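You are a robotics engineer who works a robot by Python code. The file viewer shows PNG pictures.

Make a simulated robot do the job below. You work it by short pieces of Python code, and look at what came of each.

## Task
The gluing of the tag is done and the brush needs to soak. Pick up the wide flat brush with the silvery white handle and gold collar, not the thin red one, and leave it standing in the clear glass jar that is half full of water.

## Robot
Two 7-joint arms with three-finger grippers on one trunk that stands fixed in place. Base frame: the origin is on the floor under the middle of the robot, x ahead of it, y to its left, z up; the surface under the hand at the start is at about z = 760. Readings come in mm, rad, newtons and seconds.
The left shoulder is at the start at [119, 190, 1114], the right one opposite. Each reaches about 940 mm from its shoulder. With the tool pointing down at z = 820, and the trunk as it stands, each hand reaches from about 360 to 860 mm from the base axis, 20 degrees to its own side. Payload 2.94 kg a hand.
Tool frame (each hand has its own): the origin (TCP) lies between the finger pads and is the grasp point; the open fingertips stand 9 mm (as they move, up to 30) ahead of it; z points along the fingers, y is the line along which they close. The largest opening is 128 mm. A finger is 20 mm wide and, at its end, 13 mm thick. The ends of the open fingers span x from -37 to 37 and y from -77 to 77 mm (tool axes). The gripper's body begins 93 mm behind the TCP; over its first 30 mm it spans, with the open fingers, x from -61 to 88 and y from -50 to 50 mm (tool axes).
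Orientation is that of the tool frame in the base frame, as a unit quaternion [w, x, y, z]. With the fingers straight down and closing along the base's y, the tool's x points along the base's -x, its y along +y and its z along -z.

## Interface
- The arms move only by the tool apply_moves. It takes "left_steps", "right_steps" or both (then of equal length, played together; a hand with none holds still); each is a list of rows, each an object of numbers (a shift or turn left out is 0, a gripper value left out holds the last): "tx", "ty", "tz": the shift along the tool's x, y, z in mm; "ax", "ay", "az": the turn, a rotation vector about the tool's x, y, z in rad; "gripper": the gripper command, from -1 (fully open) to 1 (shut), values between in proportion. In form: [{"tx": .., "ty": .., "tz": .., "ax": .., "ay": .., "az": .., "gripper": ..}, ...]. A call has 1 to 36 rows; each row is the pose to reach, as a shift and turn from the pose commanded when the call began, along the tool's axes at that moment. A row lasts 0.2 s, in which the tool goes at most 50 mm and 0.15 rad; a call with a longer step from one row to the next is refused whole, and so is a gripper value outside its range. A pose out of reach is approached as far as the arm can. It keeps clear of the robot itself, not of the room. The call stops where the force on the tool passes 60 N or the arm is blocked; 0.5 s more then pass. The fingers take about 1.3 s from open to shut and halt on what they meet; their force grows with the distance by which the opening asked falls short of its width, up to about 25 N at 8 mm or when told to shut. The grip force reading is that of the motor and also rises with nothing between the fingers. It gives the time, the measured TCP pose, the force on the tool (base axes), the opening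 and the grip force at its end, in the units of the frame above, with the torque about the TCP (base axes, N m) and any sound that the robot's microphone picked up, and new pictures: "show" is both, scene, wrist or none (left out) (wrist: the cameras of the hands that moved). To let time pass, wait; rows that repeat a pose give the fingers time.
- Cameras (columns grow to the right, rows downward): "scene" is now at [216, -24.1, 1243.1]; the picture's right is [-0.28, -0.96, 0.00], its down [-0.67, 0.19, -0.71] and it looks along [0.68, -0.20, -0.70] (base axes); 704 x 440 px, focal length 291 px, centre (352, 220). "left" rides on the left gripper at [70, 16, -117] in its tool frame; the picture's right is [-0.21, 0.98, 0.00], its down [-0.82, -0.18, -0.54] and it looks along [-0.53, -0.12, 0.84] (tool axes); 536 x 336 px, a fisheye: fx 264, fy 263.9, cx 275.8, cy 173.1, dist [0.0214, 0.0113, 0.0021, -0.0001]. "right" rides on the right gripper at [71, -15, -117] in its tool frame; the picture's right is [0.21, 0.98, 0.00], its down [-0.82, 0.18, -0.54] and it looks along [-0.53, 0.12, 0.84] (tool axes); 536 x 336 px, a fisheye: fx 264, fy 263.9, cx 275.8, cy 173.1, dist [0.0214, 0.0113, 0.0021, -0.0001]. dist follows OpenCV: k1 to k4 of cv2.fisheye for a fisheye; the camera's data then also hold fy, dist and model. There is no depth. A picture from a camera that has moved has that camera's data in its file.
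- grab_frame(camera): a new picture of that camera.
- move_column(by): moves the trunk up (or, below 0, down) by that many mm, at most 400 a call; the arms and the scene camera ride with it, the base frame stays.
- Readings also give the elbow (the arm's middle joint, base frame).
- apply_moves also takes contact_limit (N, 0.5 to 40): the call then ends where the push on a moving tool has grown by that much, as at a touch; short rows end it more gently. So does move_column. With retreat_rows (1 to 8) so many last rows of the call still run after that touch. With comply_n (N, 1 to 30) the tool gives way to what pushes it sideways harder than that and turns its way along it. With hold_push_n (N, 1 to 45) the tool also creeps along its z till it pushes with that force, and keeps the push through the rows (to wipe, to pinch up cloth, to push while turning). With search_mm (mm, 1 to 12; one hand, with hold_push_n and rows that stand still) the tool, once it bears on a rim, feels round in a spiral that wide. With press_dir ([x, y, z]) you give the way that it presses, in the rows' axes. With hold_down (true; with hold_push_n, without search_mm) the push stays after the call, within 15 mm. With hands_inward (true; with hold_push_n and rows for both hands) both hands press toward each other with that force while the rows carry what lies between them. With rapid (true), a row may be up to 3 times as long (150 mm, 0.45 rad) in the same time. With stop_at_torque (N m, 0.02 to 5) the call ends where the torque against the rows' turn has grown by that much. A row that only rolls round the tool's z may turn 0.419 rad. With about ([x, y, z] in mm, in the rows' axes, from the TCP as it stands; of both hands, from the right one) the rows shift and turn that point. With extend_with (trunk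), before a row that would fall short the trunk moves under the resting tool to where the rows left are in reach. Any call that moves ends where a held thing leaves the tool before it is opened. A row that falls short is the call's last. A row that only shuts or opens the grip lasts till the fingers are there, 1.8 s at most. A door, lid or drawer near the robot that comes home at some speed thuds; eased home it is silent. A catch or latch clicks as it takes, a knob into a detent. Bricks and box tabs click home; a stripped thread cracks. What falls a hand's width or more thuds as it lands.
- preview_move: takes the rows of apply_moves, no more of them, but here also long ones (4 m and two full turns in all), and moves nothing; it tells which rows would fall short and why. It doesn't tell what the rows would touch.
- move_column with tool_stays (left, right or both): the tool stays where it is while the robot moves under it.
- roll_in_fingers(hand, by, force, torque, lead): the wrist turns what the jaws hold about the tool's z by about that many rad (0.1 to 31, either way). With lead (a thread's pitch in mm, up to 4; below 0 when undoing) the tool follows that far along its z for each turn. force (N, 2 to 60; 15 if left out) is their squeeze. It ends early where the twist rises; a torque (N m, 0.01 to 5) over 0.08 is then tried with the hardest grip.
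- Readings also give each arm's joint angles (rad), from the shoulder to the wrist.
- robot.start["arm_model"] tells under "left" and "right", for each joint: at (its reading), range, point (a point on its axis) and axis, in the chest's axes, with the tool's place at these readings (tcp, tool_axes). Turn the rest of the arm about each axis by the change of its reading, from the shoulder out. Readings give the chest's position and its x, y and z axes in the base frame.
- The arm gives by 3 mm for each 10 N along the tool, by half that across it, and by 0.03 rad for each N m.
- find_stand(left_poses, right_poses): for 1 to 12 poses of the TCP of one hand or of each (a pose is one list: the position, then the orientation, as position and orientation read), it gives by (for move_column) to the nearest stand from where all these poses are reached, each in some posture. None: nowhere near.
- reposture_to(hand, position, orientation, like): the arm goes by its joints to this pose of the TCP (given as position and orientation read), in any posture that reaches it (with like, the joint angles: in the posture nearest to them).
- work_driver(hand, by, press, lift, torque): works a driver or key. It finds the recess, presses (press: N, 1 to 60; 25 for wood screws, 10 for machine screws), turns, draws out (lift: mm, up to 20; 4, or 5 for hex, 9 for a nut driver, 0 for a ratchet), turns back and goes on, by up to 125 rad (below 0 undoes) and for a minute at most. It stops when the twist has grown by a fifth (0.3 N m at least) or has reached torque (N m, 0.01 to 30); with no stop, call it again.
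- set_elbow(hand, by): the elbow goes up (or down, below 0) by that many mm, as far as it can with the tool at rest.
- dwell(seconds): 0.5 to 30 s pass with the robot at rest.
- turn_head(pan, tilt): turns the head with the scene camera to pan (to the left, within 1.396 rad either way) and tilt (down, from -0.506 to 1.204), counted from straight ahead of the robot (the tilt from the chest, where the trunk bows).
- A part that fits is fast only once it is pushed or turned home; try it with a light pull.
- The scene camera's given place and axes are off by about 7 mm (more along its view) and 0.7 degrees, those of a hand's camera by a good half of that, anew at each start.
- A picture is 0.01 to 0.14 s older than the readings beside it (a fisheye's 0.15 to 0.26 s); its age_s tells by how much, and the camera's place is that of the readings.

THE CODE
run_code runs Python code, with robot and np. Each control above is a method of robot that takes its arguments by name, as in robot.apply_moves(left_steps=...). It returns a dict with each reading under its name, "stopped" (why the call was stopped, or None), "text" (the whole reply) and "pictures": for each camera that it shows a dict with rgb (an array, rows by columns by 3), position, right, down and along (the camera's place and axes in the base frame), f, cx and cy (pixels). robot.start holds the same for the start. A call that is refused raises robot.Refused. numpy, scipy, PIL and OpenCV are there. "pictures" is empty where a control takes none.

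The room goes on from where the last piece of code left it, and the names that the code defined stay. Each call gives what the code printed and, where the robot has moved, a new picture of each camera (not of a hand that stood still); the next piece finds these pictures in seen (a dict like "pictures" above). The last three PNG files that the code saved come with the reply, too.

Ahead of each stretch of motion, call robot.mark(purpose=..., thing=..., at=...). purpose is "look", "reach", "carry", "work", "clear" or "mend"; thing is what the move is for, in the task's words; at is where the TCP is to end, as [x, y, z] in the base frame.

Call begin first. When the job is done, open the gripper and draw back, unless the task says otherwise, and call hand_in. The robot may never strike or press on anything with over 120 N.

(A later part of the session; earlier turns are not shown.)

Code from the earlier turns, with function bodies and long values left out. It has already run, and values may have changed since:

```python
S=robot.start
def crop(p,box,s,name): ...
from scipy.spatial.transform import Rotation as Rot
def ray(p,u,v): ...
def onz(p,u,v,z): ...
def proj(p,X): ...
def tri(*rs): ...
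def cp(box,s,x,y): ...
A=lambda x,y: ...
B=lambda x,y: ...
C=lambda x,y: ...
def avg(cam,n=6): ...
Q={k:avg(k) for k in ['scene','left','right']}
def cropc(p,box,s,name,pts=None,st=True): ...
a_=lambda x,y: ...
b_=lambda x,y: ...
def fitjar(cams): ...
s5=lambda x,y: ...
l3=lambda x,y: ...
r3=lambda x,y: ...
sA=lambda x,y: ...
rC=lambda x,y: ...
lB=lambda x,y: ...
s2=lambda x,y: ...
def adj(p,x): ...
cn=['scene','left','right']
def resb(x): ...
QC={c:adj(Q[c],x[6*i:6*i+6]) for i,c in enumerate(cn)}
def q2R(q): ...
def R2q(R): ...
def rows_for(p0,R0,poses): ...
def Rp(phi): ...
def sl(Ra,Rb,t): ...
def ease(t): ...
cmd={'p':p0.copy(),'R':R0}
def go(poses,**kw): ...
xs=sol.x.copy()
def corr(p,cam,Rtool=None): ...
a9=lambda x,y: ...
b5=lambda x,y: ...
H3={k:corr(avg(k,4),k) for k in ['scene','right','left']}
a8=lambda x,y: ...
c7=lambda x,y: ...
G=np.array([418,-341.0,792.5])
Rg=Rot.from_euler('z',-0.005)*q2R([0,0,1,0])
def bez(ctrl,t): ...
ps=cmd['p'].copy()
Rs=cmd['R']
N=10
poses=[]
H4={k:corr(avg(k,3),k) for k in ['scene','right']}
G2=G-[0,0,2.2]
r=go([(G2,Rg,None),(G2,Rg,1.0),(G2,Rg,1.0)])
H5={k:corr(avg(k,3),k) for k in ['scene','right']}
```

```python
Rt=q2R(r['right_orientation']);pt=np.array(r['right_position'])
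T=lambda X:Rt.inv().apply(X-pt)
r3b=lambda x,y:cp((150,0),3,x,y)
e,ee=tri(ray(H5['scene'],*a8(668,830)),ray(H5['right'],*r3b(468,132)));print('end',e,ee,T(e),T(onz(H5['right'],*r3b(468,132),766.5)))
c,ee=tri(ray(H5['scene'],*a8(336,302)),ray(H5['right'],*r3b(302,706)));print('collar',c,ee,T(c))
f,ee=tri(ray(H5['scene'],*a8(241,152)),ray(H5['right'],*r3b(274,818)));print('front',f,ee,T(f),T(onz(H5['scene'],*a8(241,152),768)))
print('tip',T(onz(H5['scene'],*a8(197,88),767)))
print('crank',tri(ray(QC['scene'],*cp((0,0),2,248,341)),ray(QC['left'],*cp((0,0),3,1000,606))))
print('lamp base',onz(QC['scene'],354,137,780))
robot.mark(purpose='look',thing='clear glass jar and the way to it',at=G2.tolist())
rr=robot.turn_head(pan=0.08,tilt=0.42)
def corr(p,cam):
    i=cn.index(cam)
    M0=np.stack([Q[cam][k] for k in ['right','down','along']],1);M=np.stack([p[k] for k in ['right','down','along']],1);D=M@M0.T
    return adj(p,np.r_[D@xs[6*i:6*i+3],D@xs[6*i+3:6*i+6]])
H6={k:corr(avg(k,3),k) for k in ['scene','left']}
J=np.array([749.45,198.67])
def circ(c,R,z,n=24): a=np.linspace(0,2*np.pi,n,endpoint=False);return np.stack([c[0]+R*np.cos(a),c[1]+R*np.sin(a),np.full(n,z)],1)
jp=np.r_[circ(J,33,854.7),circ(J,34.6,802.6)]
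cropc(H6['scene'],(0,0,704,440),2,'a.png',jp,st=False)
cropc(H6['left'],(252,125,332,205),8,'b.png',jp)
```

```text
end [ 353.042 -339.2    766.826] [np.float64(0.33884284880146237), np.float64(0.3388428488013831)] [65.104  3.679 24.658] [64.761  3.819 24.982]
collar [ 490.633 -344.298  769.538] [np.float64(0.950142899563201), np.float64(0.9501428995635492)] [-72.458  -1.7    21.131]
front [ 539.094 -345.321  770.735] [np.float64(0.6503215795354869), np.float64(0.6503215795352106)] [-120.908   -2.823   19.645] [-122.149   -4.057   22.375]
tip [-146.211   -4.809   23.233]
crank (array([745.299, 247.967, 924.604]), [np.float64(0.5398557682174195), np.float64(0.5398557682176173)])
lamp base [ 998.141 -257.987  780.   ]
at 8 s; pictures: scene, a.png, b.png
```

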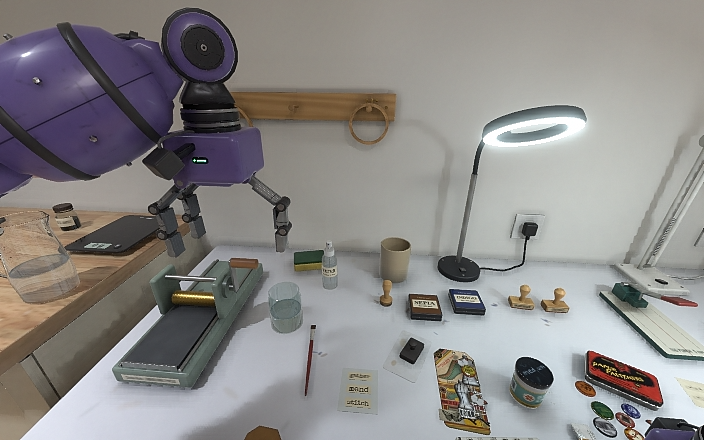

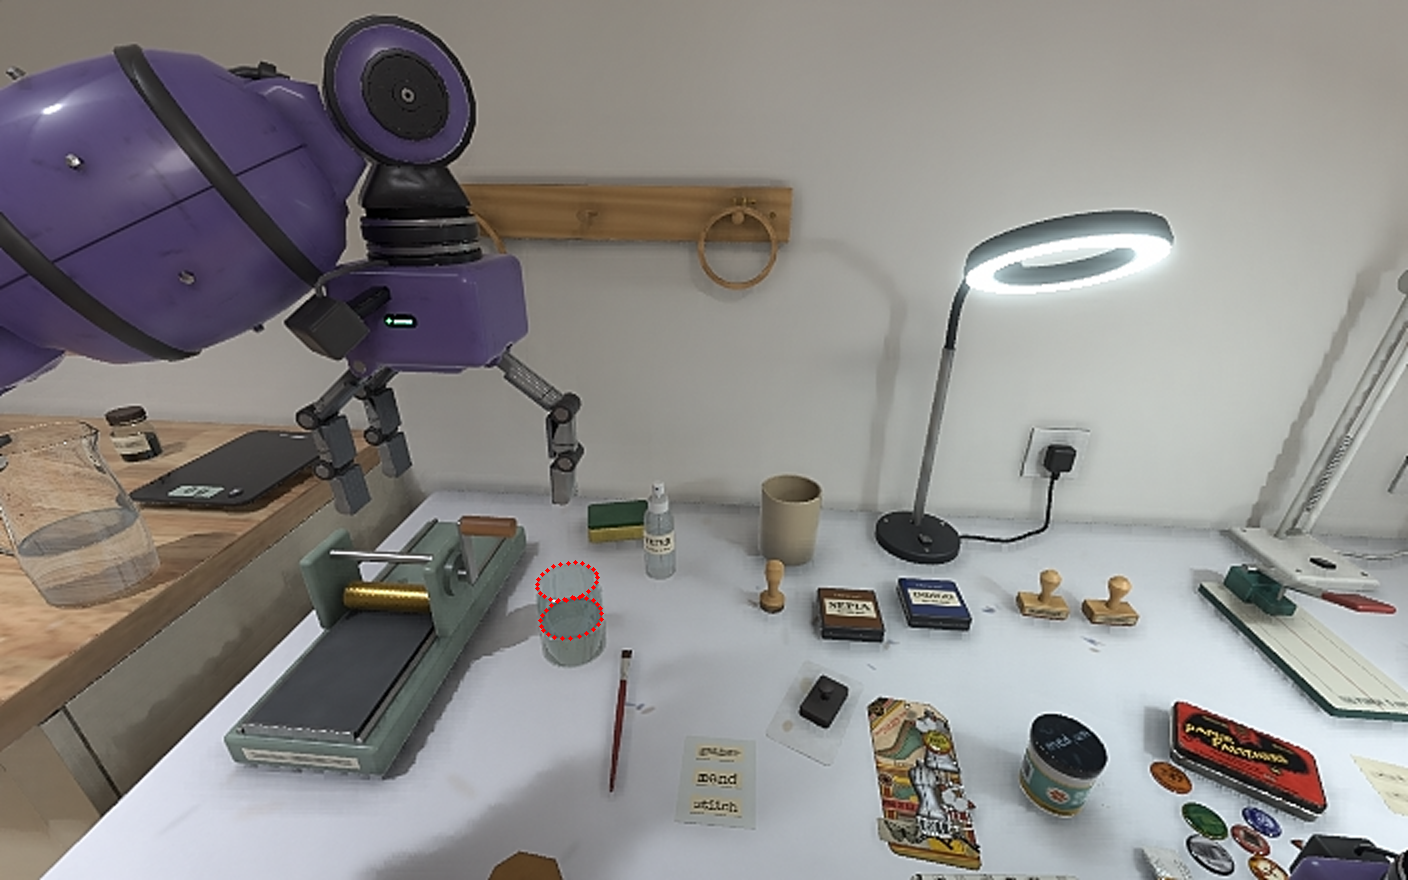

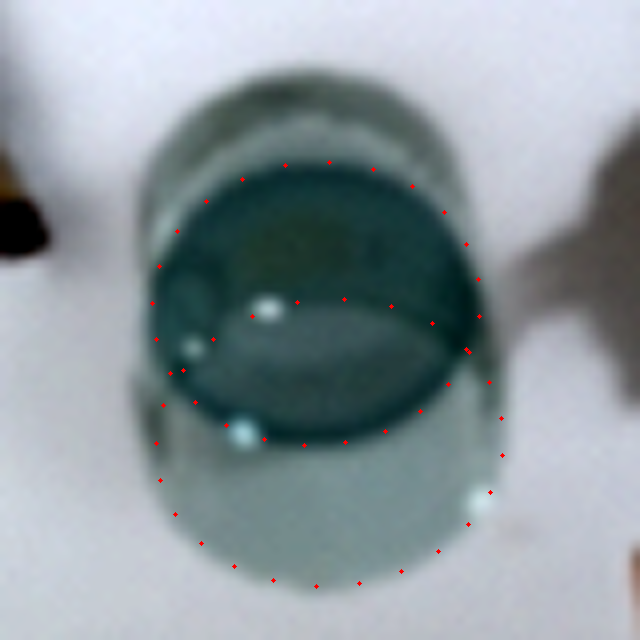

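```python
tipT=np.array([-146.5,-4.5,21.5]);endT=np.array([65,3.7,24.3]);u=(endT-tipT)/np.linalg.norm(endT-tipT)
ax=np.cross(u,[1,0,0]);Ral=Rot.from_rotvec(ax/np.linalg.norm(ax)*np.arcsin(np.linalg.norm(ax)))
def Rplace(phi,az,lean):
    h=np.array([np.cos(np.radians(az)),np.sin(np.radians(az)),0])
    return Rot.from_rotvec(np.cross([0,0,1],h)*np.radians(lean))*Rp(phi)*Ral,h
def box(x,y,z,d=10):
    g=np.meshgrid(*[np.linspace(a,b,max(2,int((b-a)/d)+1)) for a,b in (x,y,z)]);return np.stack([k.ravel() for k in g],1)
def hand(w,side=-1):
    h=w/2
    return np.r_[box((-10,10),(-h-13,-h),(0,30 if w<100 else 9),5),box((-12,12),(-h-26,-h),(-93,0)),box((-37,37),(h,h+13),(0,30 if w<100 else 9),5),box((-39,39),(h,h+26),(-93,0)),box((-61,61),(-52,52),(-160,-93),15),box((50,105),(side*15-20,side*15+20),(-150,-105),15),box((-50,50),(-50,50),(-290,-160),20)]
from scipy.spatial import cKDTree
LH=cKDTree(q2R(S['left_orientation']).apply(hand(128,1))+S['left_position'])
CR=cKDTree(box((733,757),(247,320),(913,937),4))
SP=cKDTree(box((875,920),(97,141),(760,910),6))
GP=cKDTree(box((585,643),(-313,-255),(760,822),6))
brushT=np.array([tipT+u*s for s in np.linspace(0,211,22)])
def trap(t,a=0.25):
    t=np.clip(t,0,1);v=1/(1-a)
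    return v*t*t/(2*a) if t<a else (1-v*(1-t)**2/(2*a) if t>1-a else v*(t-a/2))
def carry(phi,az,lean,N=30):
    Rf,h=Rplace(phi,az,lean)
    tipTop=np.r_[J,892]-h*8
    pf=tipTop-Rf.apply(tipT);ps=cmd['p'];Rs=cmd['R']
    ctrl=[ps,ps+[0,0,190],pf+[-70,-230,25],pf]
    return [(bez(ctrl,trap(i/N,0.3)),sl(Rs,Rf,trap((i-3)/(N-3),0.22)),None) for i in range(1,N+1)],Rf,h
for phi,az in [(55,0),(62,0),(70,0)]:
    poses,Rf,h=carry(phi,az,25)
    fin=np.r_[J,770]-h*21-Rf.apply(tipT)
    down=[(poses[-1][0]*(1-t)+fin*t,Rf,None) for t in (.25,.5,.75,1)]
    allp=poses+down
    cl={n:min(K.query(R.apply(np.r_[hand(13),brushT])+p)[0].min() for p,R,_ in allp) for n,K in dict(left=LH,crank=CR,spray=SP,glue=GP).items()}
    print(phi,az,{k:round(v) for k,v in cl.items()},'open',round(CR.query(Rf.apply(hand(42))+fin)[0].min()),'rot',(cmd['R'].inv()*Rf).magnitude(),
      'max',max(np.linalg.norm(a[0]-b[0]) for a,b in zip(poses[1:],poses)),max((a[1].inv()*b[1]).magnitude() for a,b in zip(poses[1:],poses)),fin,Rf.apply([0,0,1]))
    print(robot.preview_move(right_steps=rows_for(cmd['p'],cmd['R'],allp))['text'])
poses,Rf,h=carry(62,0,25)
print(np.array([np.r_[p,p+R.apply(tipT),p+R.apply([0,0,-238])] for p,R,_ in poses]).round(0)[1::2])
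```

```text
55 0 {'left': 63, 'crank': 37, 'spray': 66, 'glue': 37} open 25 rot 2.6117956666868416 max 41.11732121727696 0.12401688825673556 [777.211 180.144 908.65 ] [ 0.525  0.819 -0.23 ]
every row is in reach
62 0 {'left': 85, 'crank': 38, 'spray': 63, 'glue': 36} open 27 rot 2.5539985458214574 max 41.103705745936686 0.12127248555657459 [779.354 178.527 907.651] [ 0.431  0.883 -0.186]
every row is in reach
70 0 {'left': 107, 'crank': 39, 'spray': 59, 'glue': 35} open 30 rot 2.490121958636374 max 41.11425689709344 0.11823940924199336 [782.001 177.047 906.417] [ 0.315  0.94  -0.132]
every row is in reach
[[ 418. -341.  796.  565. -346.  775.  418. -341. 1034.]
 [ 420. -339.  814.  566. -346.  792.  421. -341. 1052.]
 [ 426. -333.  841.  571. -348.  814.  435. -345. 1079.]
 [ 442. -318.  877.  581. -346.  837.  465. -350. 1112.]
 [ 471. -288.  916.  599. -334.  858.  510. -352. 1142.]
 [ 510. -246.  950.  621. -306.  873.  558. -345. 1161.]
 [ 555. -196.  979.  645. -263.  882.  604. -328. 1170.]
 [ 603. -138. 1001.  670. -207.  888.  645. -300. 1170.]
 [ 652.  -75. 1018.  693. -139.  891.  679. -262. 1162.]
 [ 699.   -8. 1029.  715.  -62.  891.  704. -214. 1147.]
 [ 739.   58. 1034.  732.   21.  891.  718. -159. 1127.]
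 [ 766.  111. 1034.  738.   95.  890.  714. -109. 1105.]
 [ 782.  149. 1032.  740.  152.  890.  702.  -68. 1087.]
 [ 790.  171. 1030.  741.  187.  891.  693.  -41. 1077.]
 [ 792.  179. 1030.  741.  199.  892.  690.  -32. 1074.]]
at 8 s; pictures: scene
```

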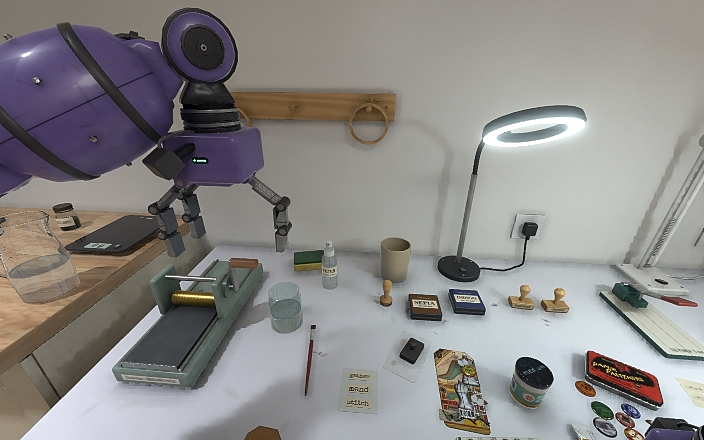

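```python
lp=[]
for uu in np.linspace(482,587,15):
    for vv in np.linspace(105,146,7):
        o,d=ray(H6['scene'],uu,vv)
        lp+=[o+d*s for s in np.arange(560,820,15)]
LP=cKDTree(np.array(lp))
def carry(phi,az,lean,c1,c2,N=30):
    Rf,h=Rplace(phi,az,lean)
    tipTop=np.r_[J,888]-h*8
    pf=tipTop-Rf.apply(tipT);ps=cmd['p'];Rs=cmd['R']
    ctrl=[ps,ps+c1,pf+c2,pf]
    return [(bez(ctrl,trap(i/N,0.3)),sl(Rs,Rf,trap((i-3)/(N-5),0.2)),None) for i in range(1,N+1)],Rf,h
for c1,c2 in [([0,0,200],[-70,-230,25]),([-20,0,200],[-180,-200,10]),([-20,0,200],[-220,-190,10]),([-20,0,200],[-250,-190,5])]:
    poses,Rf,h=carry(60,0,25,c1,c2)
    fin=np.r_[J,770]-h*21-Rf.apply(tipT)
    allp=poses+[(poses[-1][0]*(1-t)+fin*t,Rf,None) for t in (.25,.5,.75,1)]
    cl={n:min(K.query(R.apply(np.r_[hand(13),brushT])+p)[0].min() for p,R,_ in allp) for n,K in dict(left=LH,crank=CR,spray=SP,glue=GP,lamp=LP).items()}
    print(c1,c2,{k:round(v) for k,v in cl.items()},max(np.linalg.norm(a[0]-b[0]) for a,b in zip(poses[1:],poses)),max((a[1].inv()*b[1]).magnitude() for a,b in zip(poses[1:],poses)))
    print(robot.preview_move(right_steps=rows_for(cmd['p'],cmd['R'],allp))['text'])
poses,Rf,h=carry(60,0,25,[-20,0,200],[-220,-190,10])
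print(np.array([np.r_[p,p+R.apply(tipT),p+R.apply([0,0,-238])] for p,R,_ in poses]).round(0)[1::2])
```

```text
[0, 0, 200] [-70, -230, 25] {'left': 80, 'crank': 38, 'spray': 64, 'glue': 38, 'lamp': 3} 41.002345424320396 0.1285170430221772
every row is in reach
[-20, 0, 200] [-180, -200, 10] {'left': 76, 'crank': 38, 'spray': 64, 'glue': 39, 'lamp': 44} 42.15272709744182 0.1285170430221772
every row is in reach
[-20, 0, 200] [-220, -190, 10] {'left': 63, 'crank': 38, 'spray': 64, 'glue': 39, 'lamp': 60} 42.68805949858966 0.1285170430221772
every row is in reach
[-20, 0, 200] [-250, -190, 5] {'left': 58, 'crank': 38, 'spray': 64, 'glue': 39, 'lamp': 73} 43.299180231918484 0.1285170430221772
every row is in reach
[[ 417. -341.  797.  564. -346.  775.  417. -341. 1035.]
 [ 416. -339.  815.  563. -346.  793.  418. -341. 1053.]
 [ 417. -332.  843.  562. -349.  814.  429. -347. 1081.]
 [ 424. -315.  879.  561. -349.  835.  452. -356. 1112.]
 [ 440. -282.  917.  562. -334.  853.  481. -359. 1139.]
 [ 464. -236.  950.  567. -301.  865.  511. -350. 1154.]
 [ 496. -182.  976.  575. -252.  873.  539. -329. 1158.]
 [ 535. -121.  996.  588. -190.  876.  565. -297. 1153.]
 [ 580.  -57. 1011.  607. -117.  878.  590. -255. 1142.]
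 [ 631.    9. 1021.  632.  -36.  880.  614. -204. 1125.]
 [ 685.   73. 1026.  663.   48.  881.  636. -146. 1106.]
 [ 730.  121. 1027.  691.  120.  884.  649.  -94. 1088.]
 [ 764.  154. 1027.  716.  168.  887.  662.  -55. 1077.]
 [ 785.  173. 1026.  734.  193.  888.  676.  -33. 1074.]
 [ 792.  179. 1026.  741.  199.  888.  683.  -27. 1073.]]
at 8 s; pictures: scene
```

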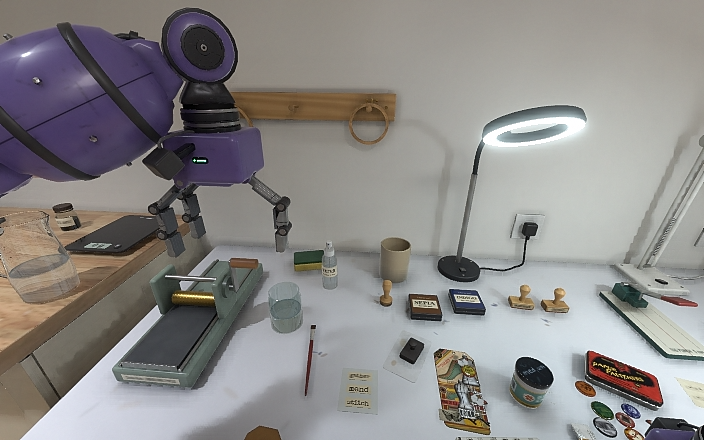

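```python
fin=np.r_[J,770]-h*21-Rf.apply(tipT)
robot.mark(purpose='carry',thing='wide flat brush, into the clear glass jar',at=fin.tolist())
r=go(poses)
Rt=q2R(r['right_orientation']);pt=np.array(r['right_position'])
print('tip model',pt+Rt.apply(tipT))
H7={k:corr(avg(k,3),k) for k in ['scene','left','right']}
bp=np.r_[pt+Rt.apply([tipT,tipT+u*25,tipT+u*74,endT]),circ(J,33,854.7)]
cropc(H7['scene'],(240,200,380,345),7,'a.png',bp)
cropc(H7['left'],(230,120,390,280),6,'b.png',bp)
cropc(H7['right'],(150,0,450,290),3,'c.png',bp)
```

```text
clock: 14.7
left_position: [592.2, 204.8, 1067.7]
left_orientation: [0.0, 0.0, 1.0, 0.0]
left_wrist_force: [1.0, 0.2, 0.4]
left_torque: [-0.01, 0.01, -0.02]
left_grip_width: 128.1
left_grip_force: 0.1
left_joint angles: [1.965, 1.262, -0.796, 1.695, 1.721, -2.011, 0.941]
left_elbow: [387.7, 430.3, 1156.5]
right_position: [791.3, 179.2, 1026.3]
right_orientation: [-0.414, 0.723, 0.28, 0.478]
right_wrist_force: [-0.5, 0.4, -0.5]
right_torque: [0.0, -0.02, 0.01]
right_grip_width: 12.8
right_grip_force: 25.2
right_joint angles: [2.066, 0.815, -1.452, 1.347, -0.489, 0.112, -0.696]
right_elbow: [472.4, -288.8, 1122.5]
right joints allow a turn about the tool's z of: [0.349, -2.967]
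trunk travel left (down, up): [-316.0, 231.0]
chest position: [70.9, 0.3, 1112.0]
chest axes: [[0.8313, 0.0, -0.5558], [0.0, 1.0, -0.0001], [0.5558, 0.0001, 0.8313]]
head pan, tilt: [0.08, 0.422]
tip model [740.893 198.73  888.378]
at 15 s; pictures: scene, right, a.png, b.png, c.png
```

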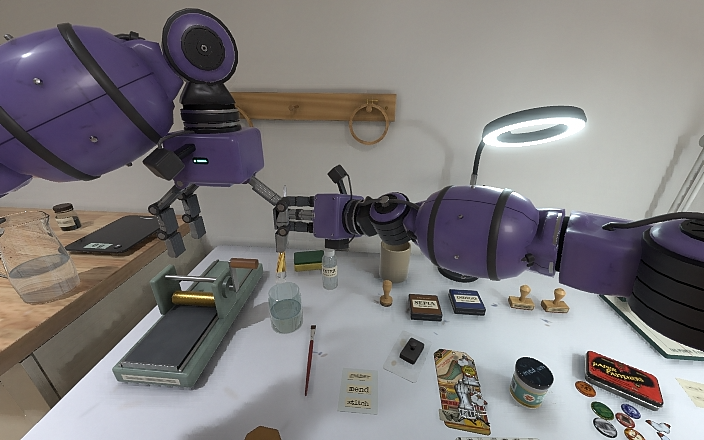

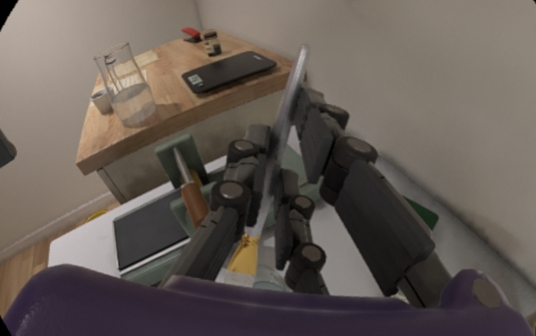

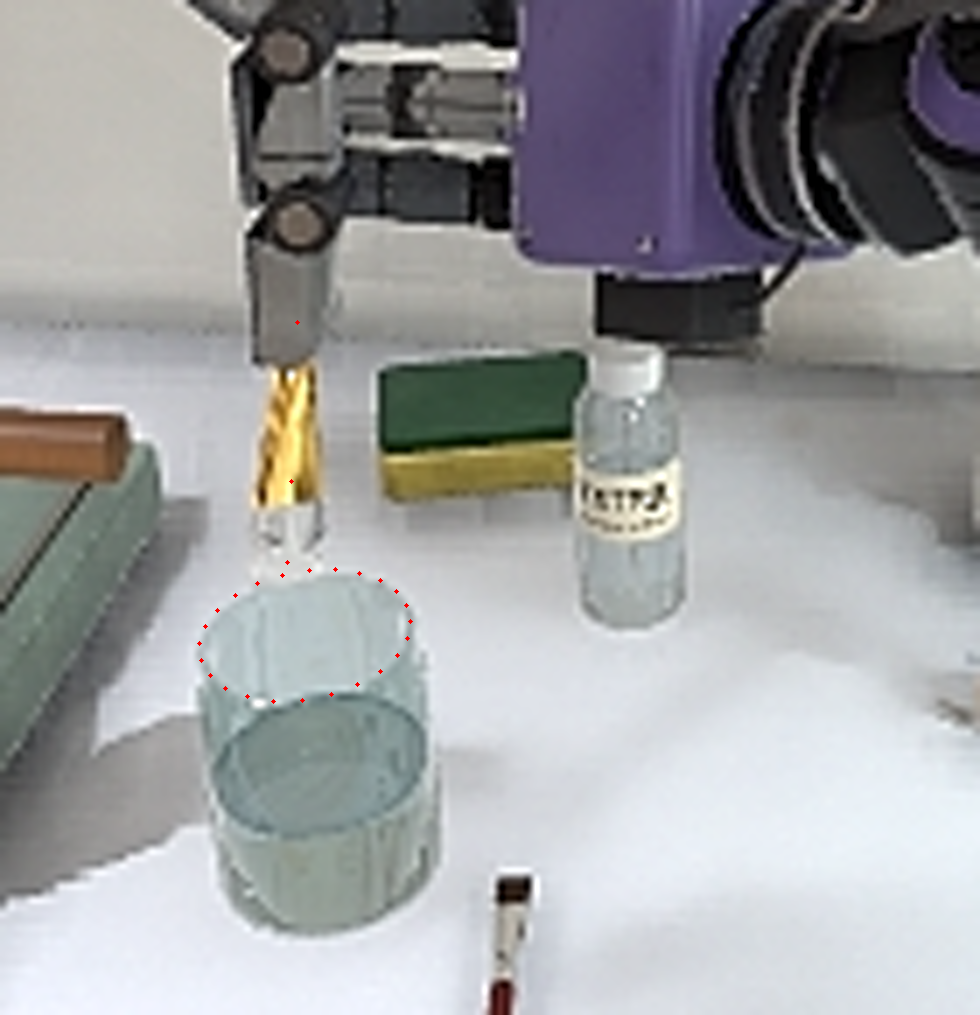

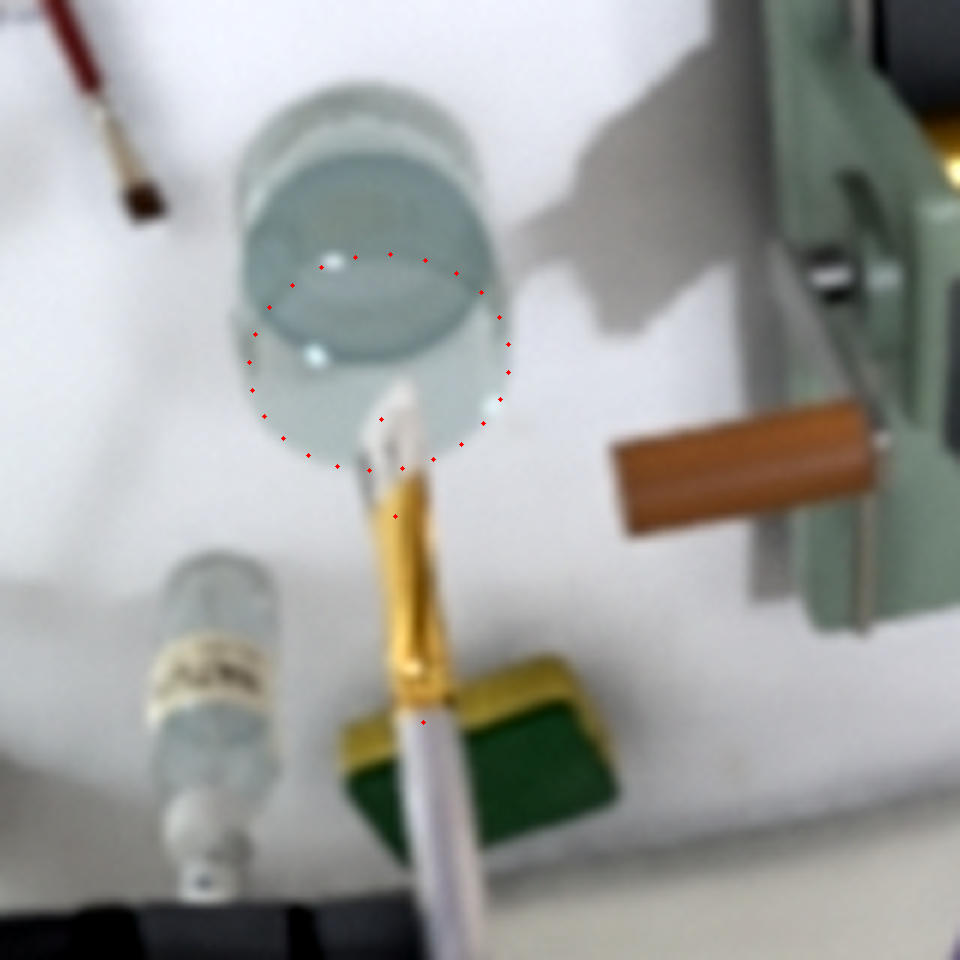

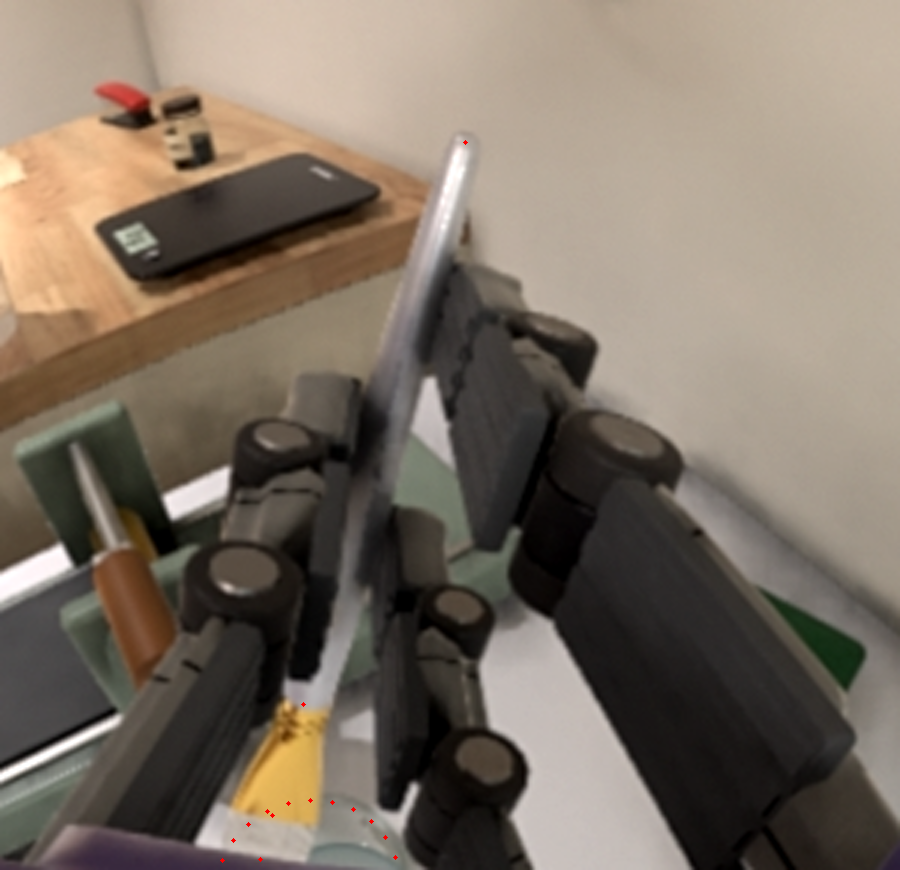

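```python
sa=lambda x,y:cp((240,200),7,x,y); lb=lambda x,y:cp((230,120),6,x,y)
f,e=tri(ray(H7['scene'],*sa(288,504)),ray(H7['left'],*lb(399,492)));print('front',f,e,f-(pt+Rt.apply(tipT+u*25)))
t,e=tri(ray(H7['scene'],*sa(287,577)),ray(H7['left'],*lb(385,402)));print('tip',t,e,t-(pt+Rt.apply(tipT)))
for s,uv in [(74,(426,708)),(25,(399,492))]:
    m=pt+Rt.apply(tipT+u*s);print(s,onz(H7['left'],*lb(*uv),m[2]-3)-m)
print('crank',tri(ray(H7['scene'],*sa(122,446)),ray(H7['left'],*lb(620,491))))
cropc(H7['scene'],(260,272,312,338),15,'a.png')
cropc(H7['right'],(200,220,310,300),9,'b.png',np.r_[circ(J,33,854.7,48)])
```

```text
front [751.841 200.353 902.262] [np.float64(0.1932615427376477), np.float64(0.19326154273761798)] [ 0.358  1.594 -8.763]
tip [741.401 199.83  881.791] [np.float64(0.37994139774128083), np.float64(0.3799413977413933)] [ 0.508  1.1   -6.587]
74 [-1.077  0.973 -3.   ]
25 [-4.103  1.912 -3.   ]
crank (array([744.57 , 248.07 , 924.904]), [np.float64(0.3678354421385491), np.float64(0.3678354421385011)])
at 15 s; pictures: a.png, b.png
```

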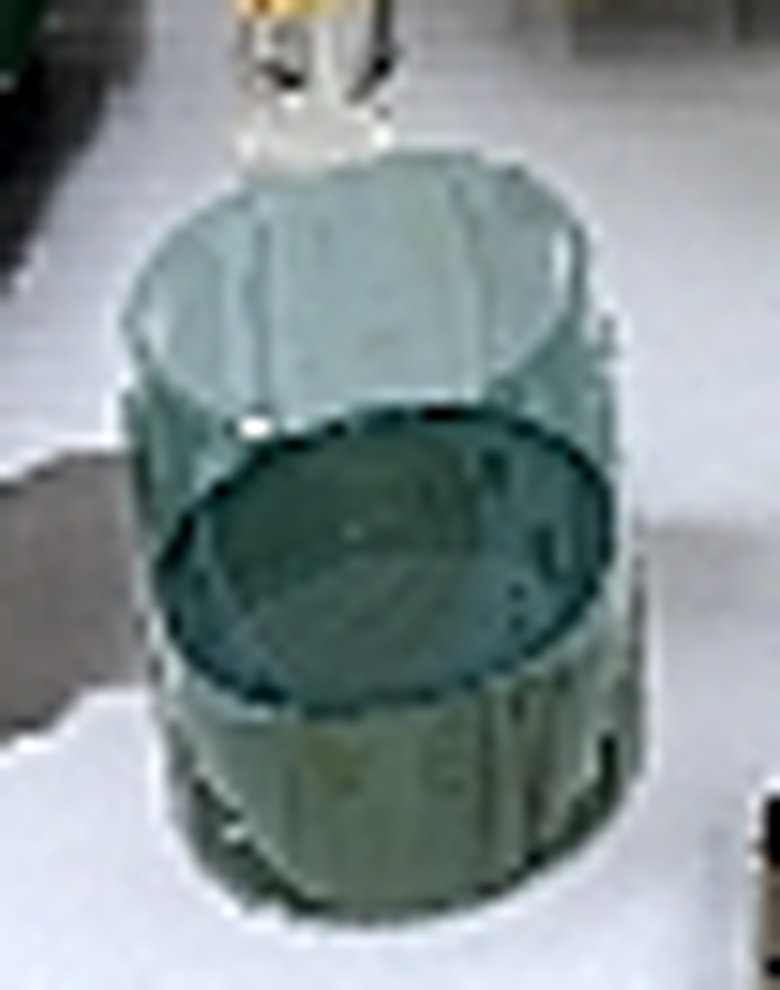

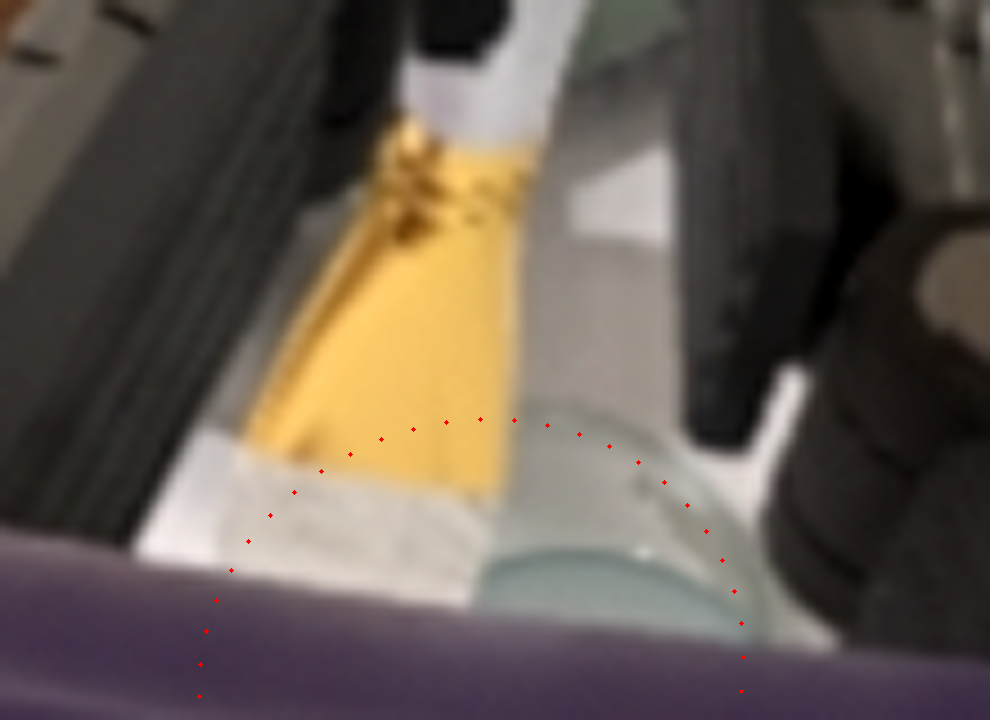

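```python
R2,h=Rplace(60,0,21)
t0=cmd['p']+cmd['R'].apply(tipT);Rs=cmd['R']
t1=np.array([734.8,198.0,782.])
N=9;poses=[]
for i in range(1,N+1):
    s=ease(i/N);R=sl(Rs,R2,s);t=t0+(t1-t0)*np.array([s**1.5,s,s])
    poses.append((t-R.apply(tipT),R,None))
fin=poses[-1][0]-[0,0,11]
print('crank',CR.query(R2.apply(hand(42))+fin)[0].min(),'lowest hand point',(R2.apply(hand(42))+fin)[:,2].min())
robot.mark(purpose='carry',thing='wide flat brush, into the clear glass jar',at=fin.tolist())
r=go(poses)
if r['stopped'] is None and np.linalg.norm(r['right_wrist_force'])<2:
    pb=cmd['p'].copy()
    r=go([(pb-[0,0,1.4*i],R2,None) for i in range(1,11)],contact_limit=2.0)
Rt=q2R(r['right_orientation']);pt=np.array(r['right_position'])
print('tip model',pt+Rt.apply(tipT))
H8={k:corr(avg(k,3),k) for k in ['scene','left','right']}
bp=np.r_[pt+Rt.apply([tipT,tipT+u*25,tipT+u*74,endT]),circ(J,33,854.7)]
cropc(H8['scene'],(230,220,370,345),7,'a.png',bp)
cropc(H8['left'],(230,120,370,260),6,'b.png',bp)
cropc(H8['right'],(150,0,450,290),3,'c.png')
```

```text
crank 25.97190565602241 lowest hand point 855.6004902523702
clock: 16.7
left_position: [592.3, 204.8, 1067.7]
left_orientation: [0.0, 0.0, 1.0, 0.0]
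left_wrist_force: [-0.9, -0.8, 0.1]
left_torque: [0.0, 0.02, -0.03]
left_grip_width: 128.1
left_grip_force: 0.1
left_joint angles: [1.965, 1.262, -0.796, 1.695, 1.721, -2.011, 0.941]
left_elbow: [387.7, 430.3, 1156.5]
right_position: [774.4, 177.8, 923.8]
right_orientation: [-0.405, 0.706, 0.294, 0.501]
right_wrist_force: [-0.6, 0.9, -0.5]
right_torque: [-0.03, 0.02, 0.01]
right_grip_width: 12.8
right_grip_force: 25.2
right_joint angles: [1.772, 0.742, -1.253, 1.351, -0.625, 0.075, -0.894]
right_elbow: [455.1, -293.1, 1019.4]
right joints allow a turn about the tool's z of: [5.411, -2.618]
trunk travel left (down, up): [-316.0, 231.0]
chest position: [71.0, 0.2, 1112.0]
chest axes: [[0.8313, 0.0, -0.5558], [0.0, 1.0, 0.0], [0.5558, 0.0, 0.8313]]
head pan, tilt: [0.08, 0.422]
clock: 19.1
left_position: [592.2, 204.7, 1067.7]
left_orientation: [0.0, 0.0, 1.0, 0.0]
left_wrist_force: [0.0, 0.7, -0.4]
left_torque: [0.03, 0.02, 0.02]
left_grip_width: 128.1
left_grip_force: 0.0
left_joint angles: [1.965, 1.262, -0.796, 1.695, 1.721, -2.011, 0.941]
left_elbow: [387.7, 430.3, 1156.5]
right_position: [776.2, 178.0, 913.0]
right_orientation: [-0.405, 0.707, 0.293, 0.5]
right_wrist_force: [0.3, -0.8, 0.6]
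right_torque: [0.04, -0.01, -0.01]
right_grip_width: 12.8
right_grip_force: 24.7
right_joint angles: [1.744, 0.726, -1.227, 1.33, -0.637, 0.091, -0.913]
right_elbow: [456.4, -286.7, 1006.1]
right joints allow a turn about the tool's z of: [5.585, -2.618]
trunk travel left (down, up): [-316.0, 231.0]
chest position: [70.8, 0.2, 1112.0]
chest axes: [[0.8314, 0.0, -0.5557], [0.0, 1.0, 0.0], [0.5557, 0.0, 0.8314]]
head pan, tilt: [0.08, 0.422]
stopped in row 9 (right hand): the force on the tool changed by as much as was asked; the commanded pose now lies on the row's line, as far along as the tool got
tip model [734.544 197.504 772.184]
at 19 s; pictures: scene, right, a.png, b.png, c.png
```

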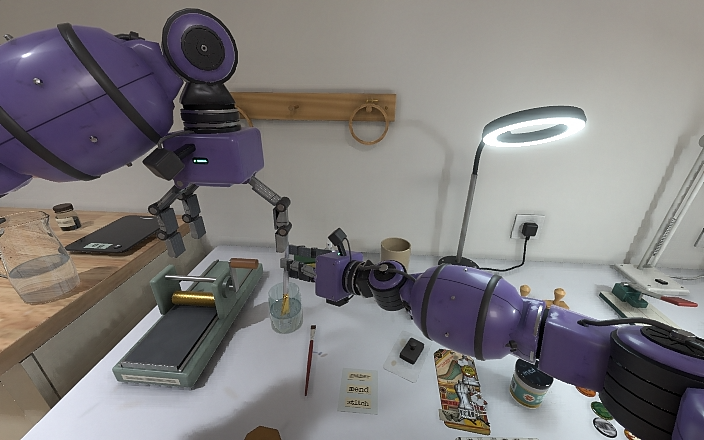

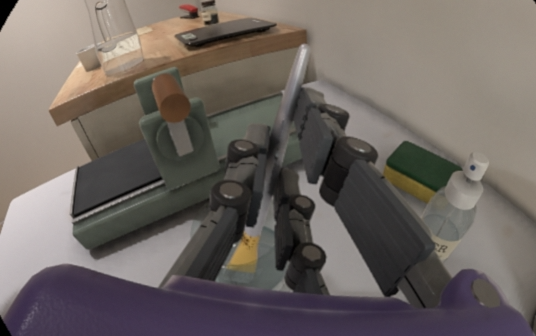

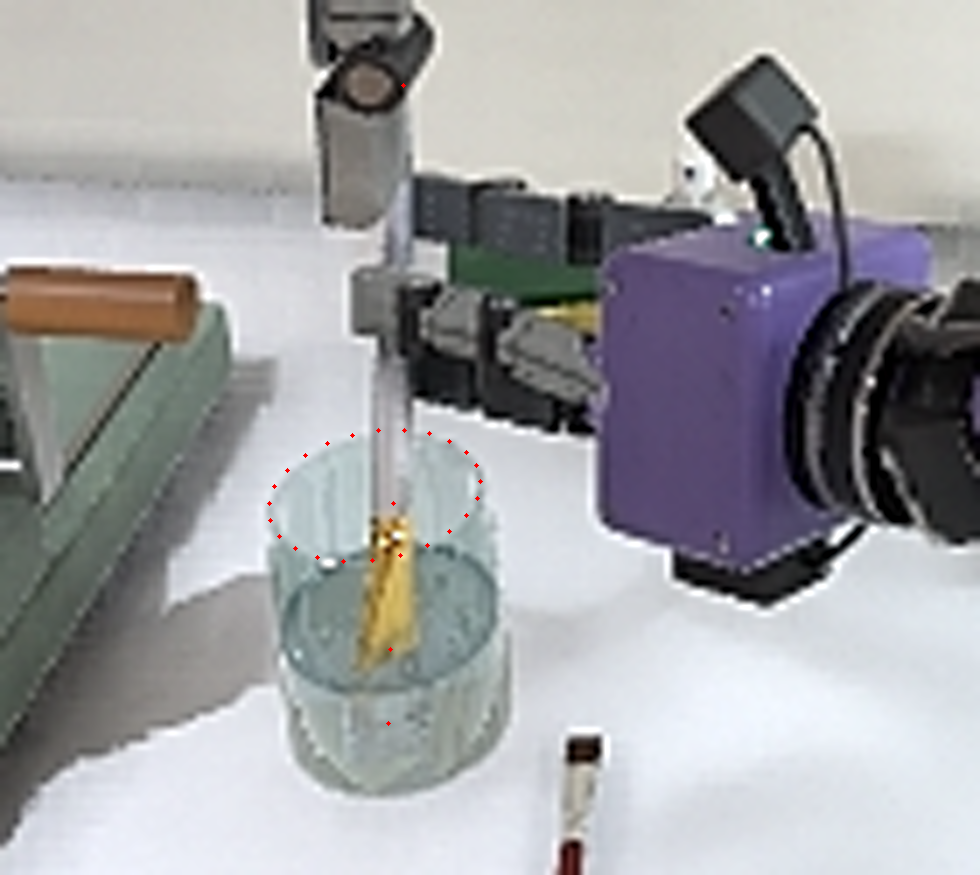

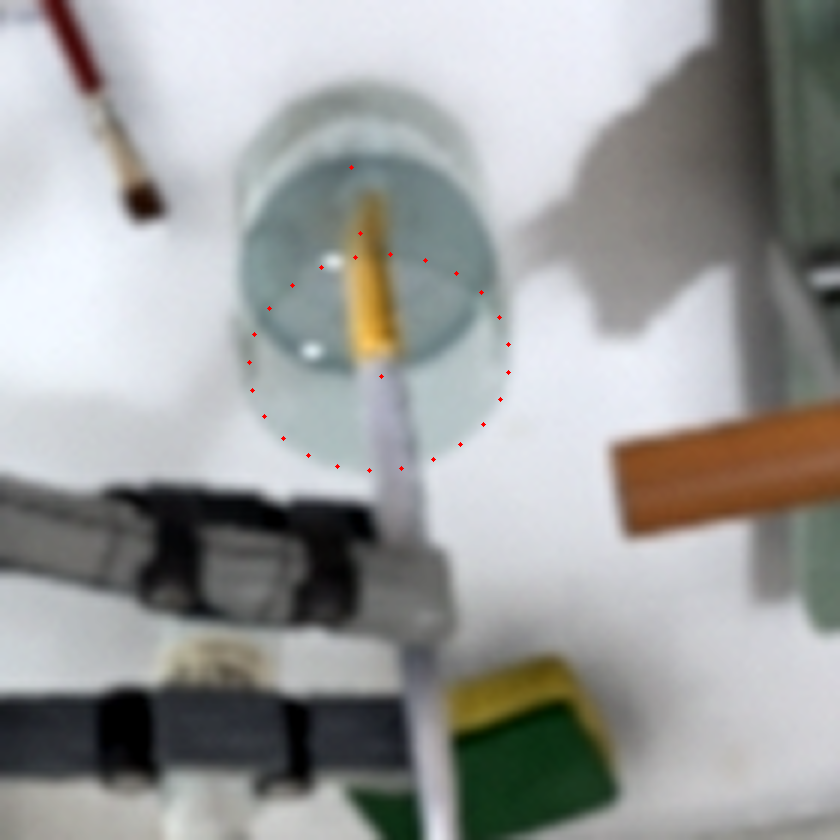

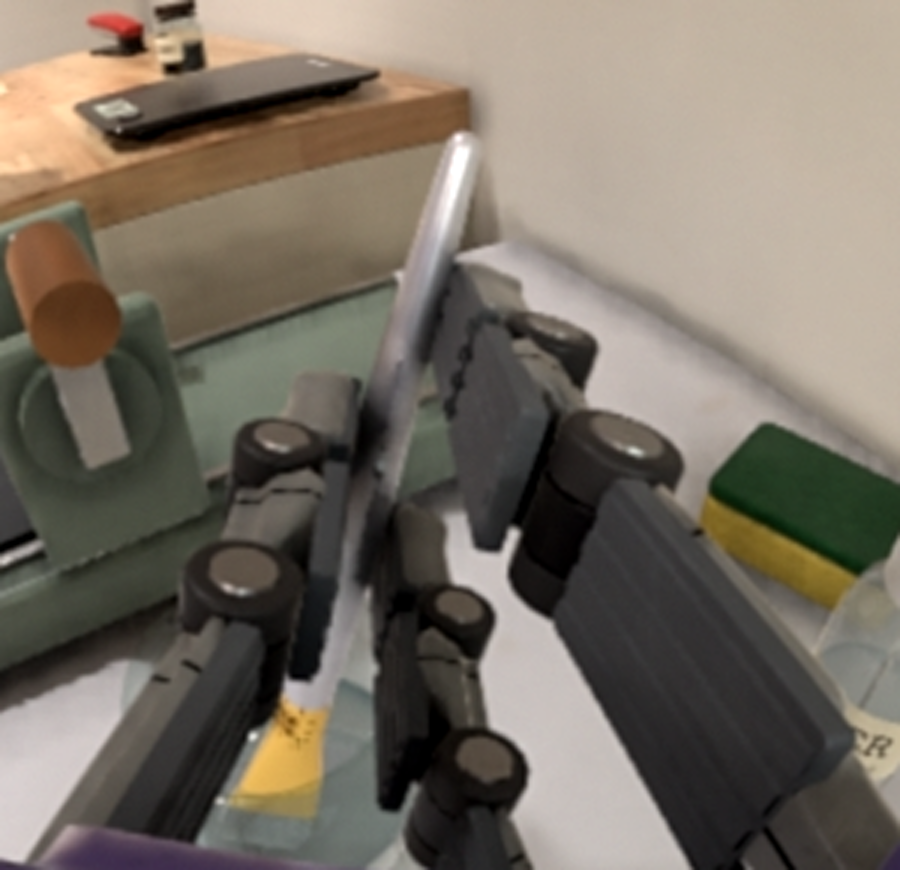

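```python
pb=cmd['p'].copy();Rb=cmd['R']
back=pb+Rb.apply([0,0,-125])+[-40,0,45]
robot.mark(purpose='clear',thing='wide flat brush standing in the jar',at=back.tolist())
r=go([(pb,Rb,g) for g in (-0.0+0.68,0.5,0.3,0.3,0.3)])
H9={k:corr(avg(k,3),k) for k in ['scene','left','right']}
cropc(H9['scene'],(230,220,370,345),7,'a.png',bp)
cropc(H9['left'],(230,120,370,290),6,'b.png',bp)
cropc(H9['right'],(150,0,450,290),3,'c.png')
```

```text
clock: 21.0
left_position: [592.3, 204.7, 1067.7]
left_orientation: [0.0, 0.0, 1.0, 0.0]
left_wrist_force: [1.2, -0.2, -0.1]
left_mean force: [0.09, 0.03, -0.08]
left_torque: [0.03, -0.02, -0.02]
left_grip_width: 128.1
left_grip_force: 0.1
left_joint angles: [1.965, 1.262, -0.796, 1.695, 1.721, -2.011, 0.941]
left_elbow: [387.7, 430.3, 1156.5]
right_position: [775.6, 178.6, 912.9]
right_orientation: [-0.403, 0.705, 0.295, 0.504]
right_wrist_force: [-0.4, 0.5, 0.2]
right_mean force: [0.19, 0.02, -0.07]
right_torque: [0.01, -0.01, 0.01]
right_grip_width: 44.6
right_grip_force: 0.1
right_joint angles: [1.74, 0.721, -1.222, 1.328, -0.642, 0.089, -0.92]
right_elbow: [454.6, -285.6, 1006.2]
right joints allow a turn about the tool's z of: [5.585, -2.618]
trunk travel left (down, up): [-316.0, 231.0]
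chest position: [70.9, 0.2, 1112.0]
chest axes: [[0.8313, 0.0, -0.5558], [0.0, 1.0, 0.0], [0.5558, 0.0, 0.8313]]
head pan, tilt: [0.08, 0.422]
at 21 s; pictures: scene, right, a.png, b.png, c.png
```

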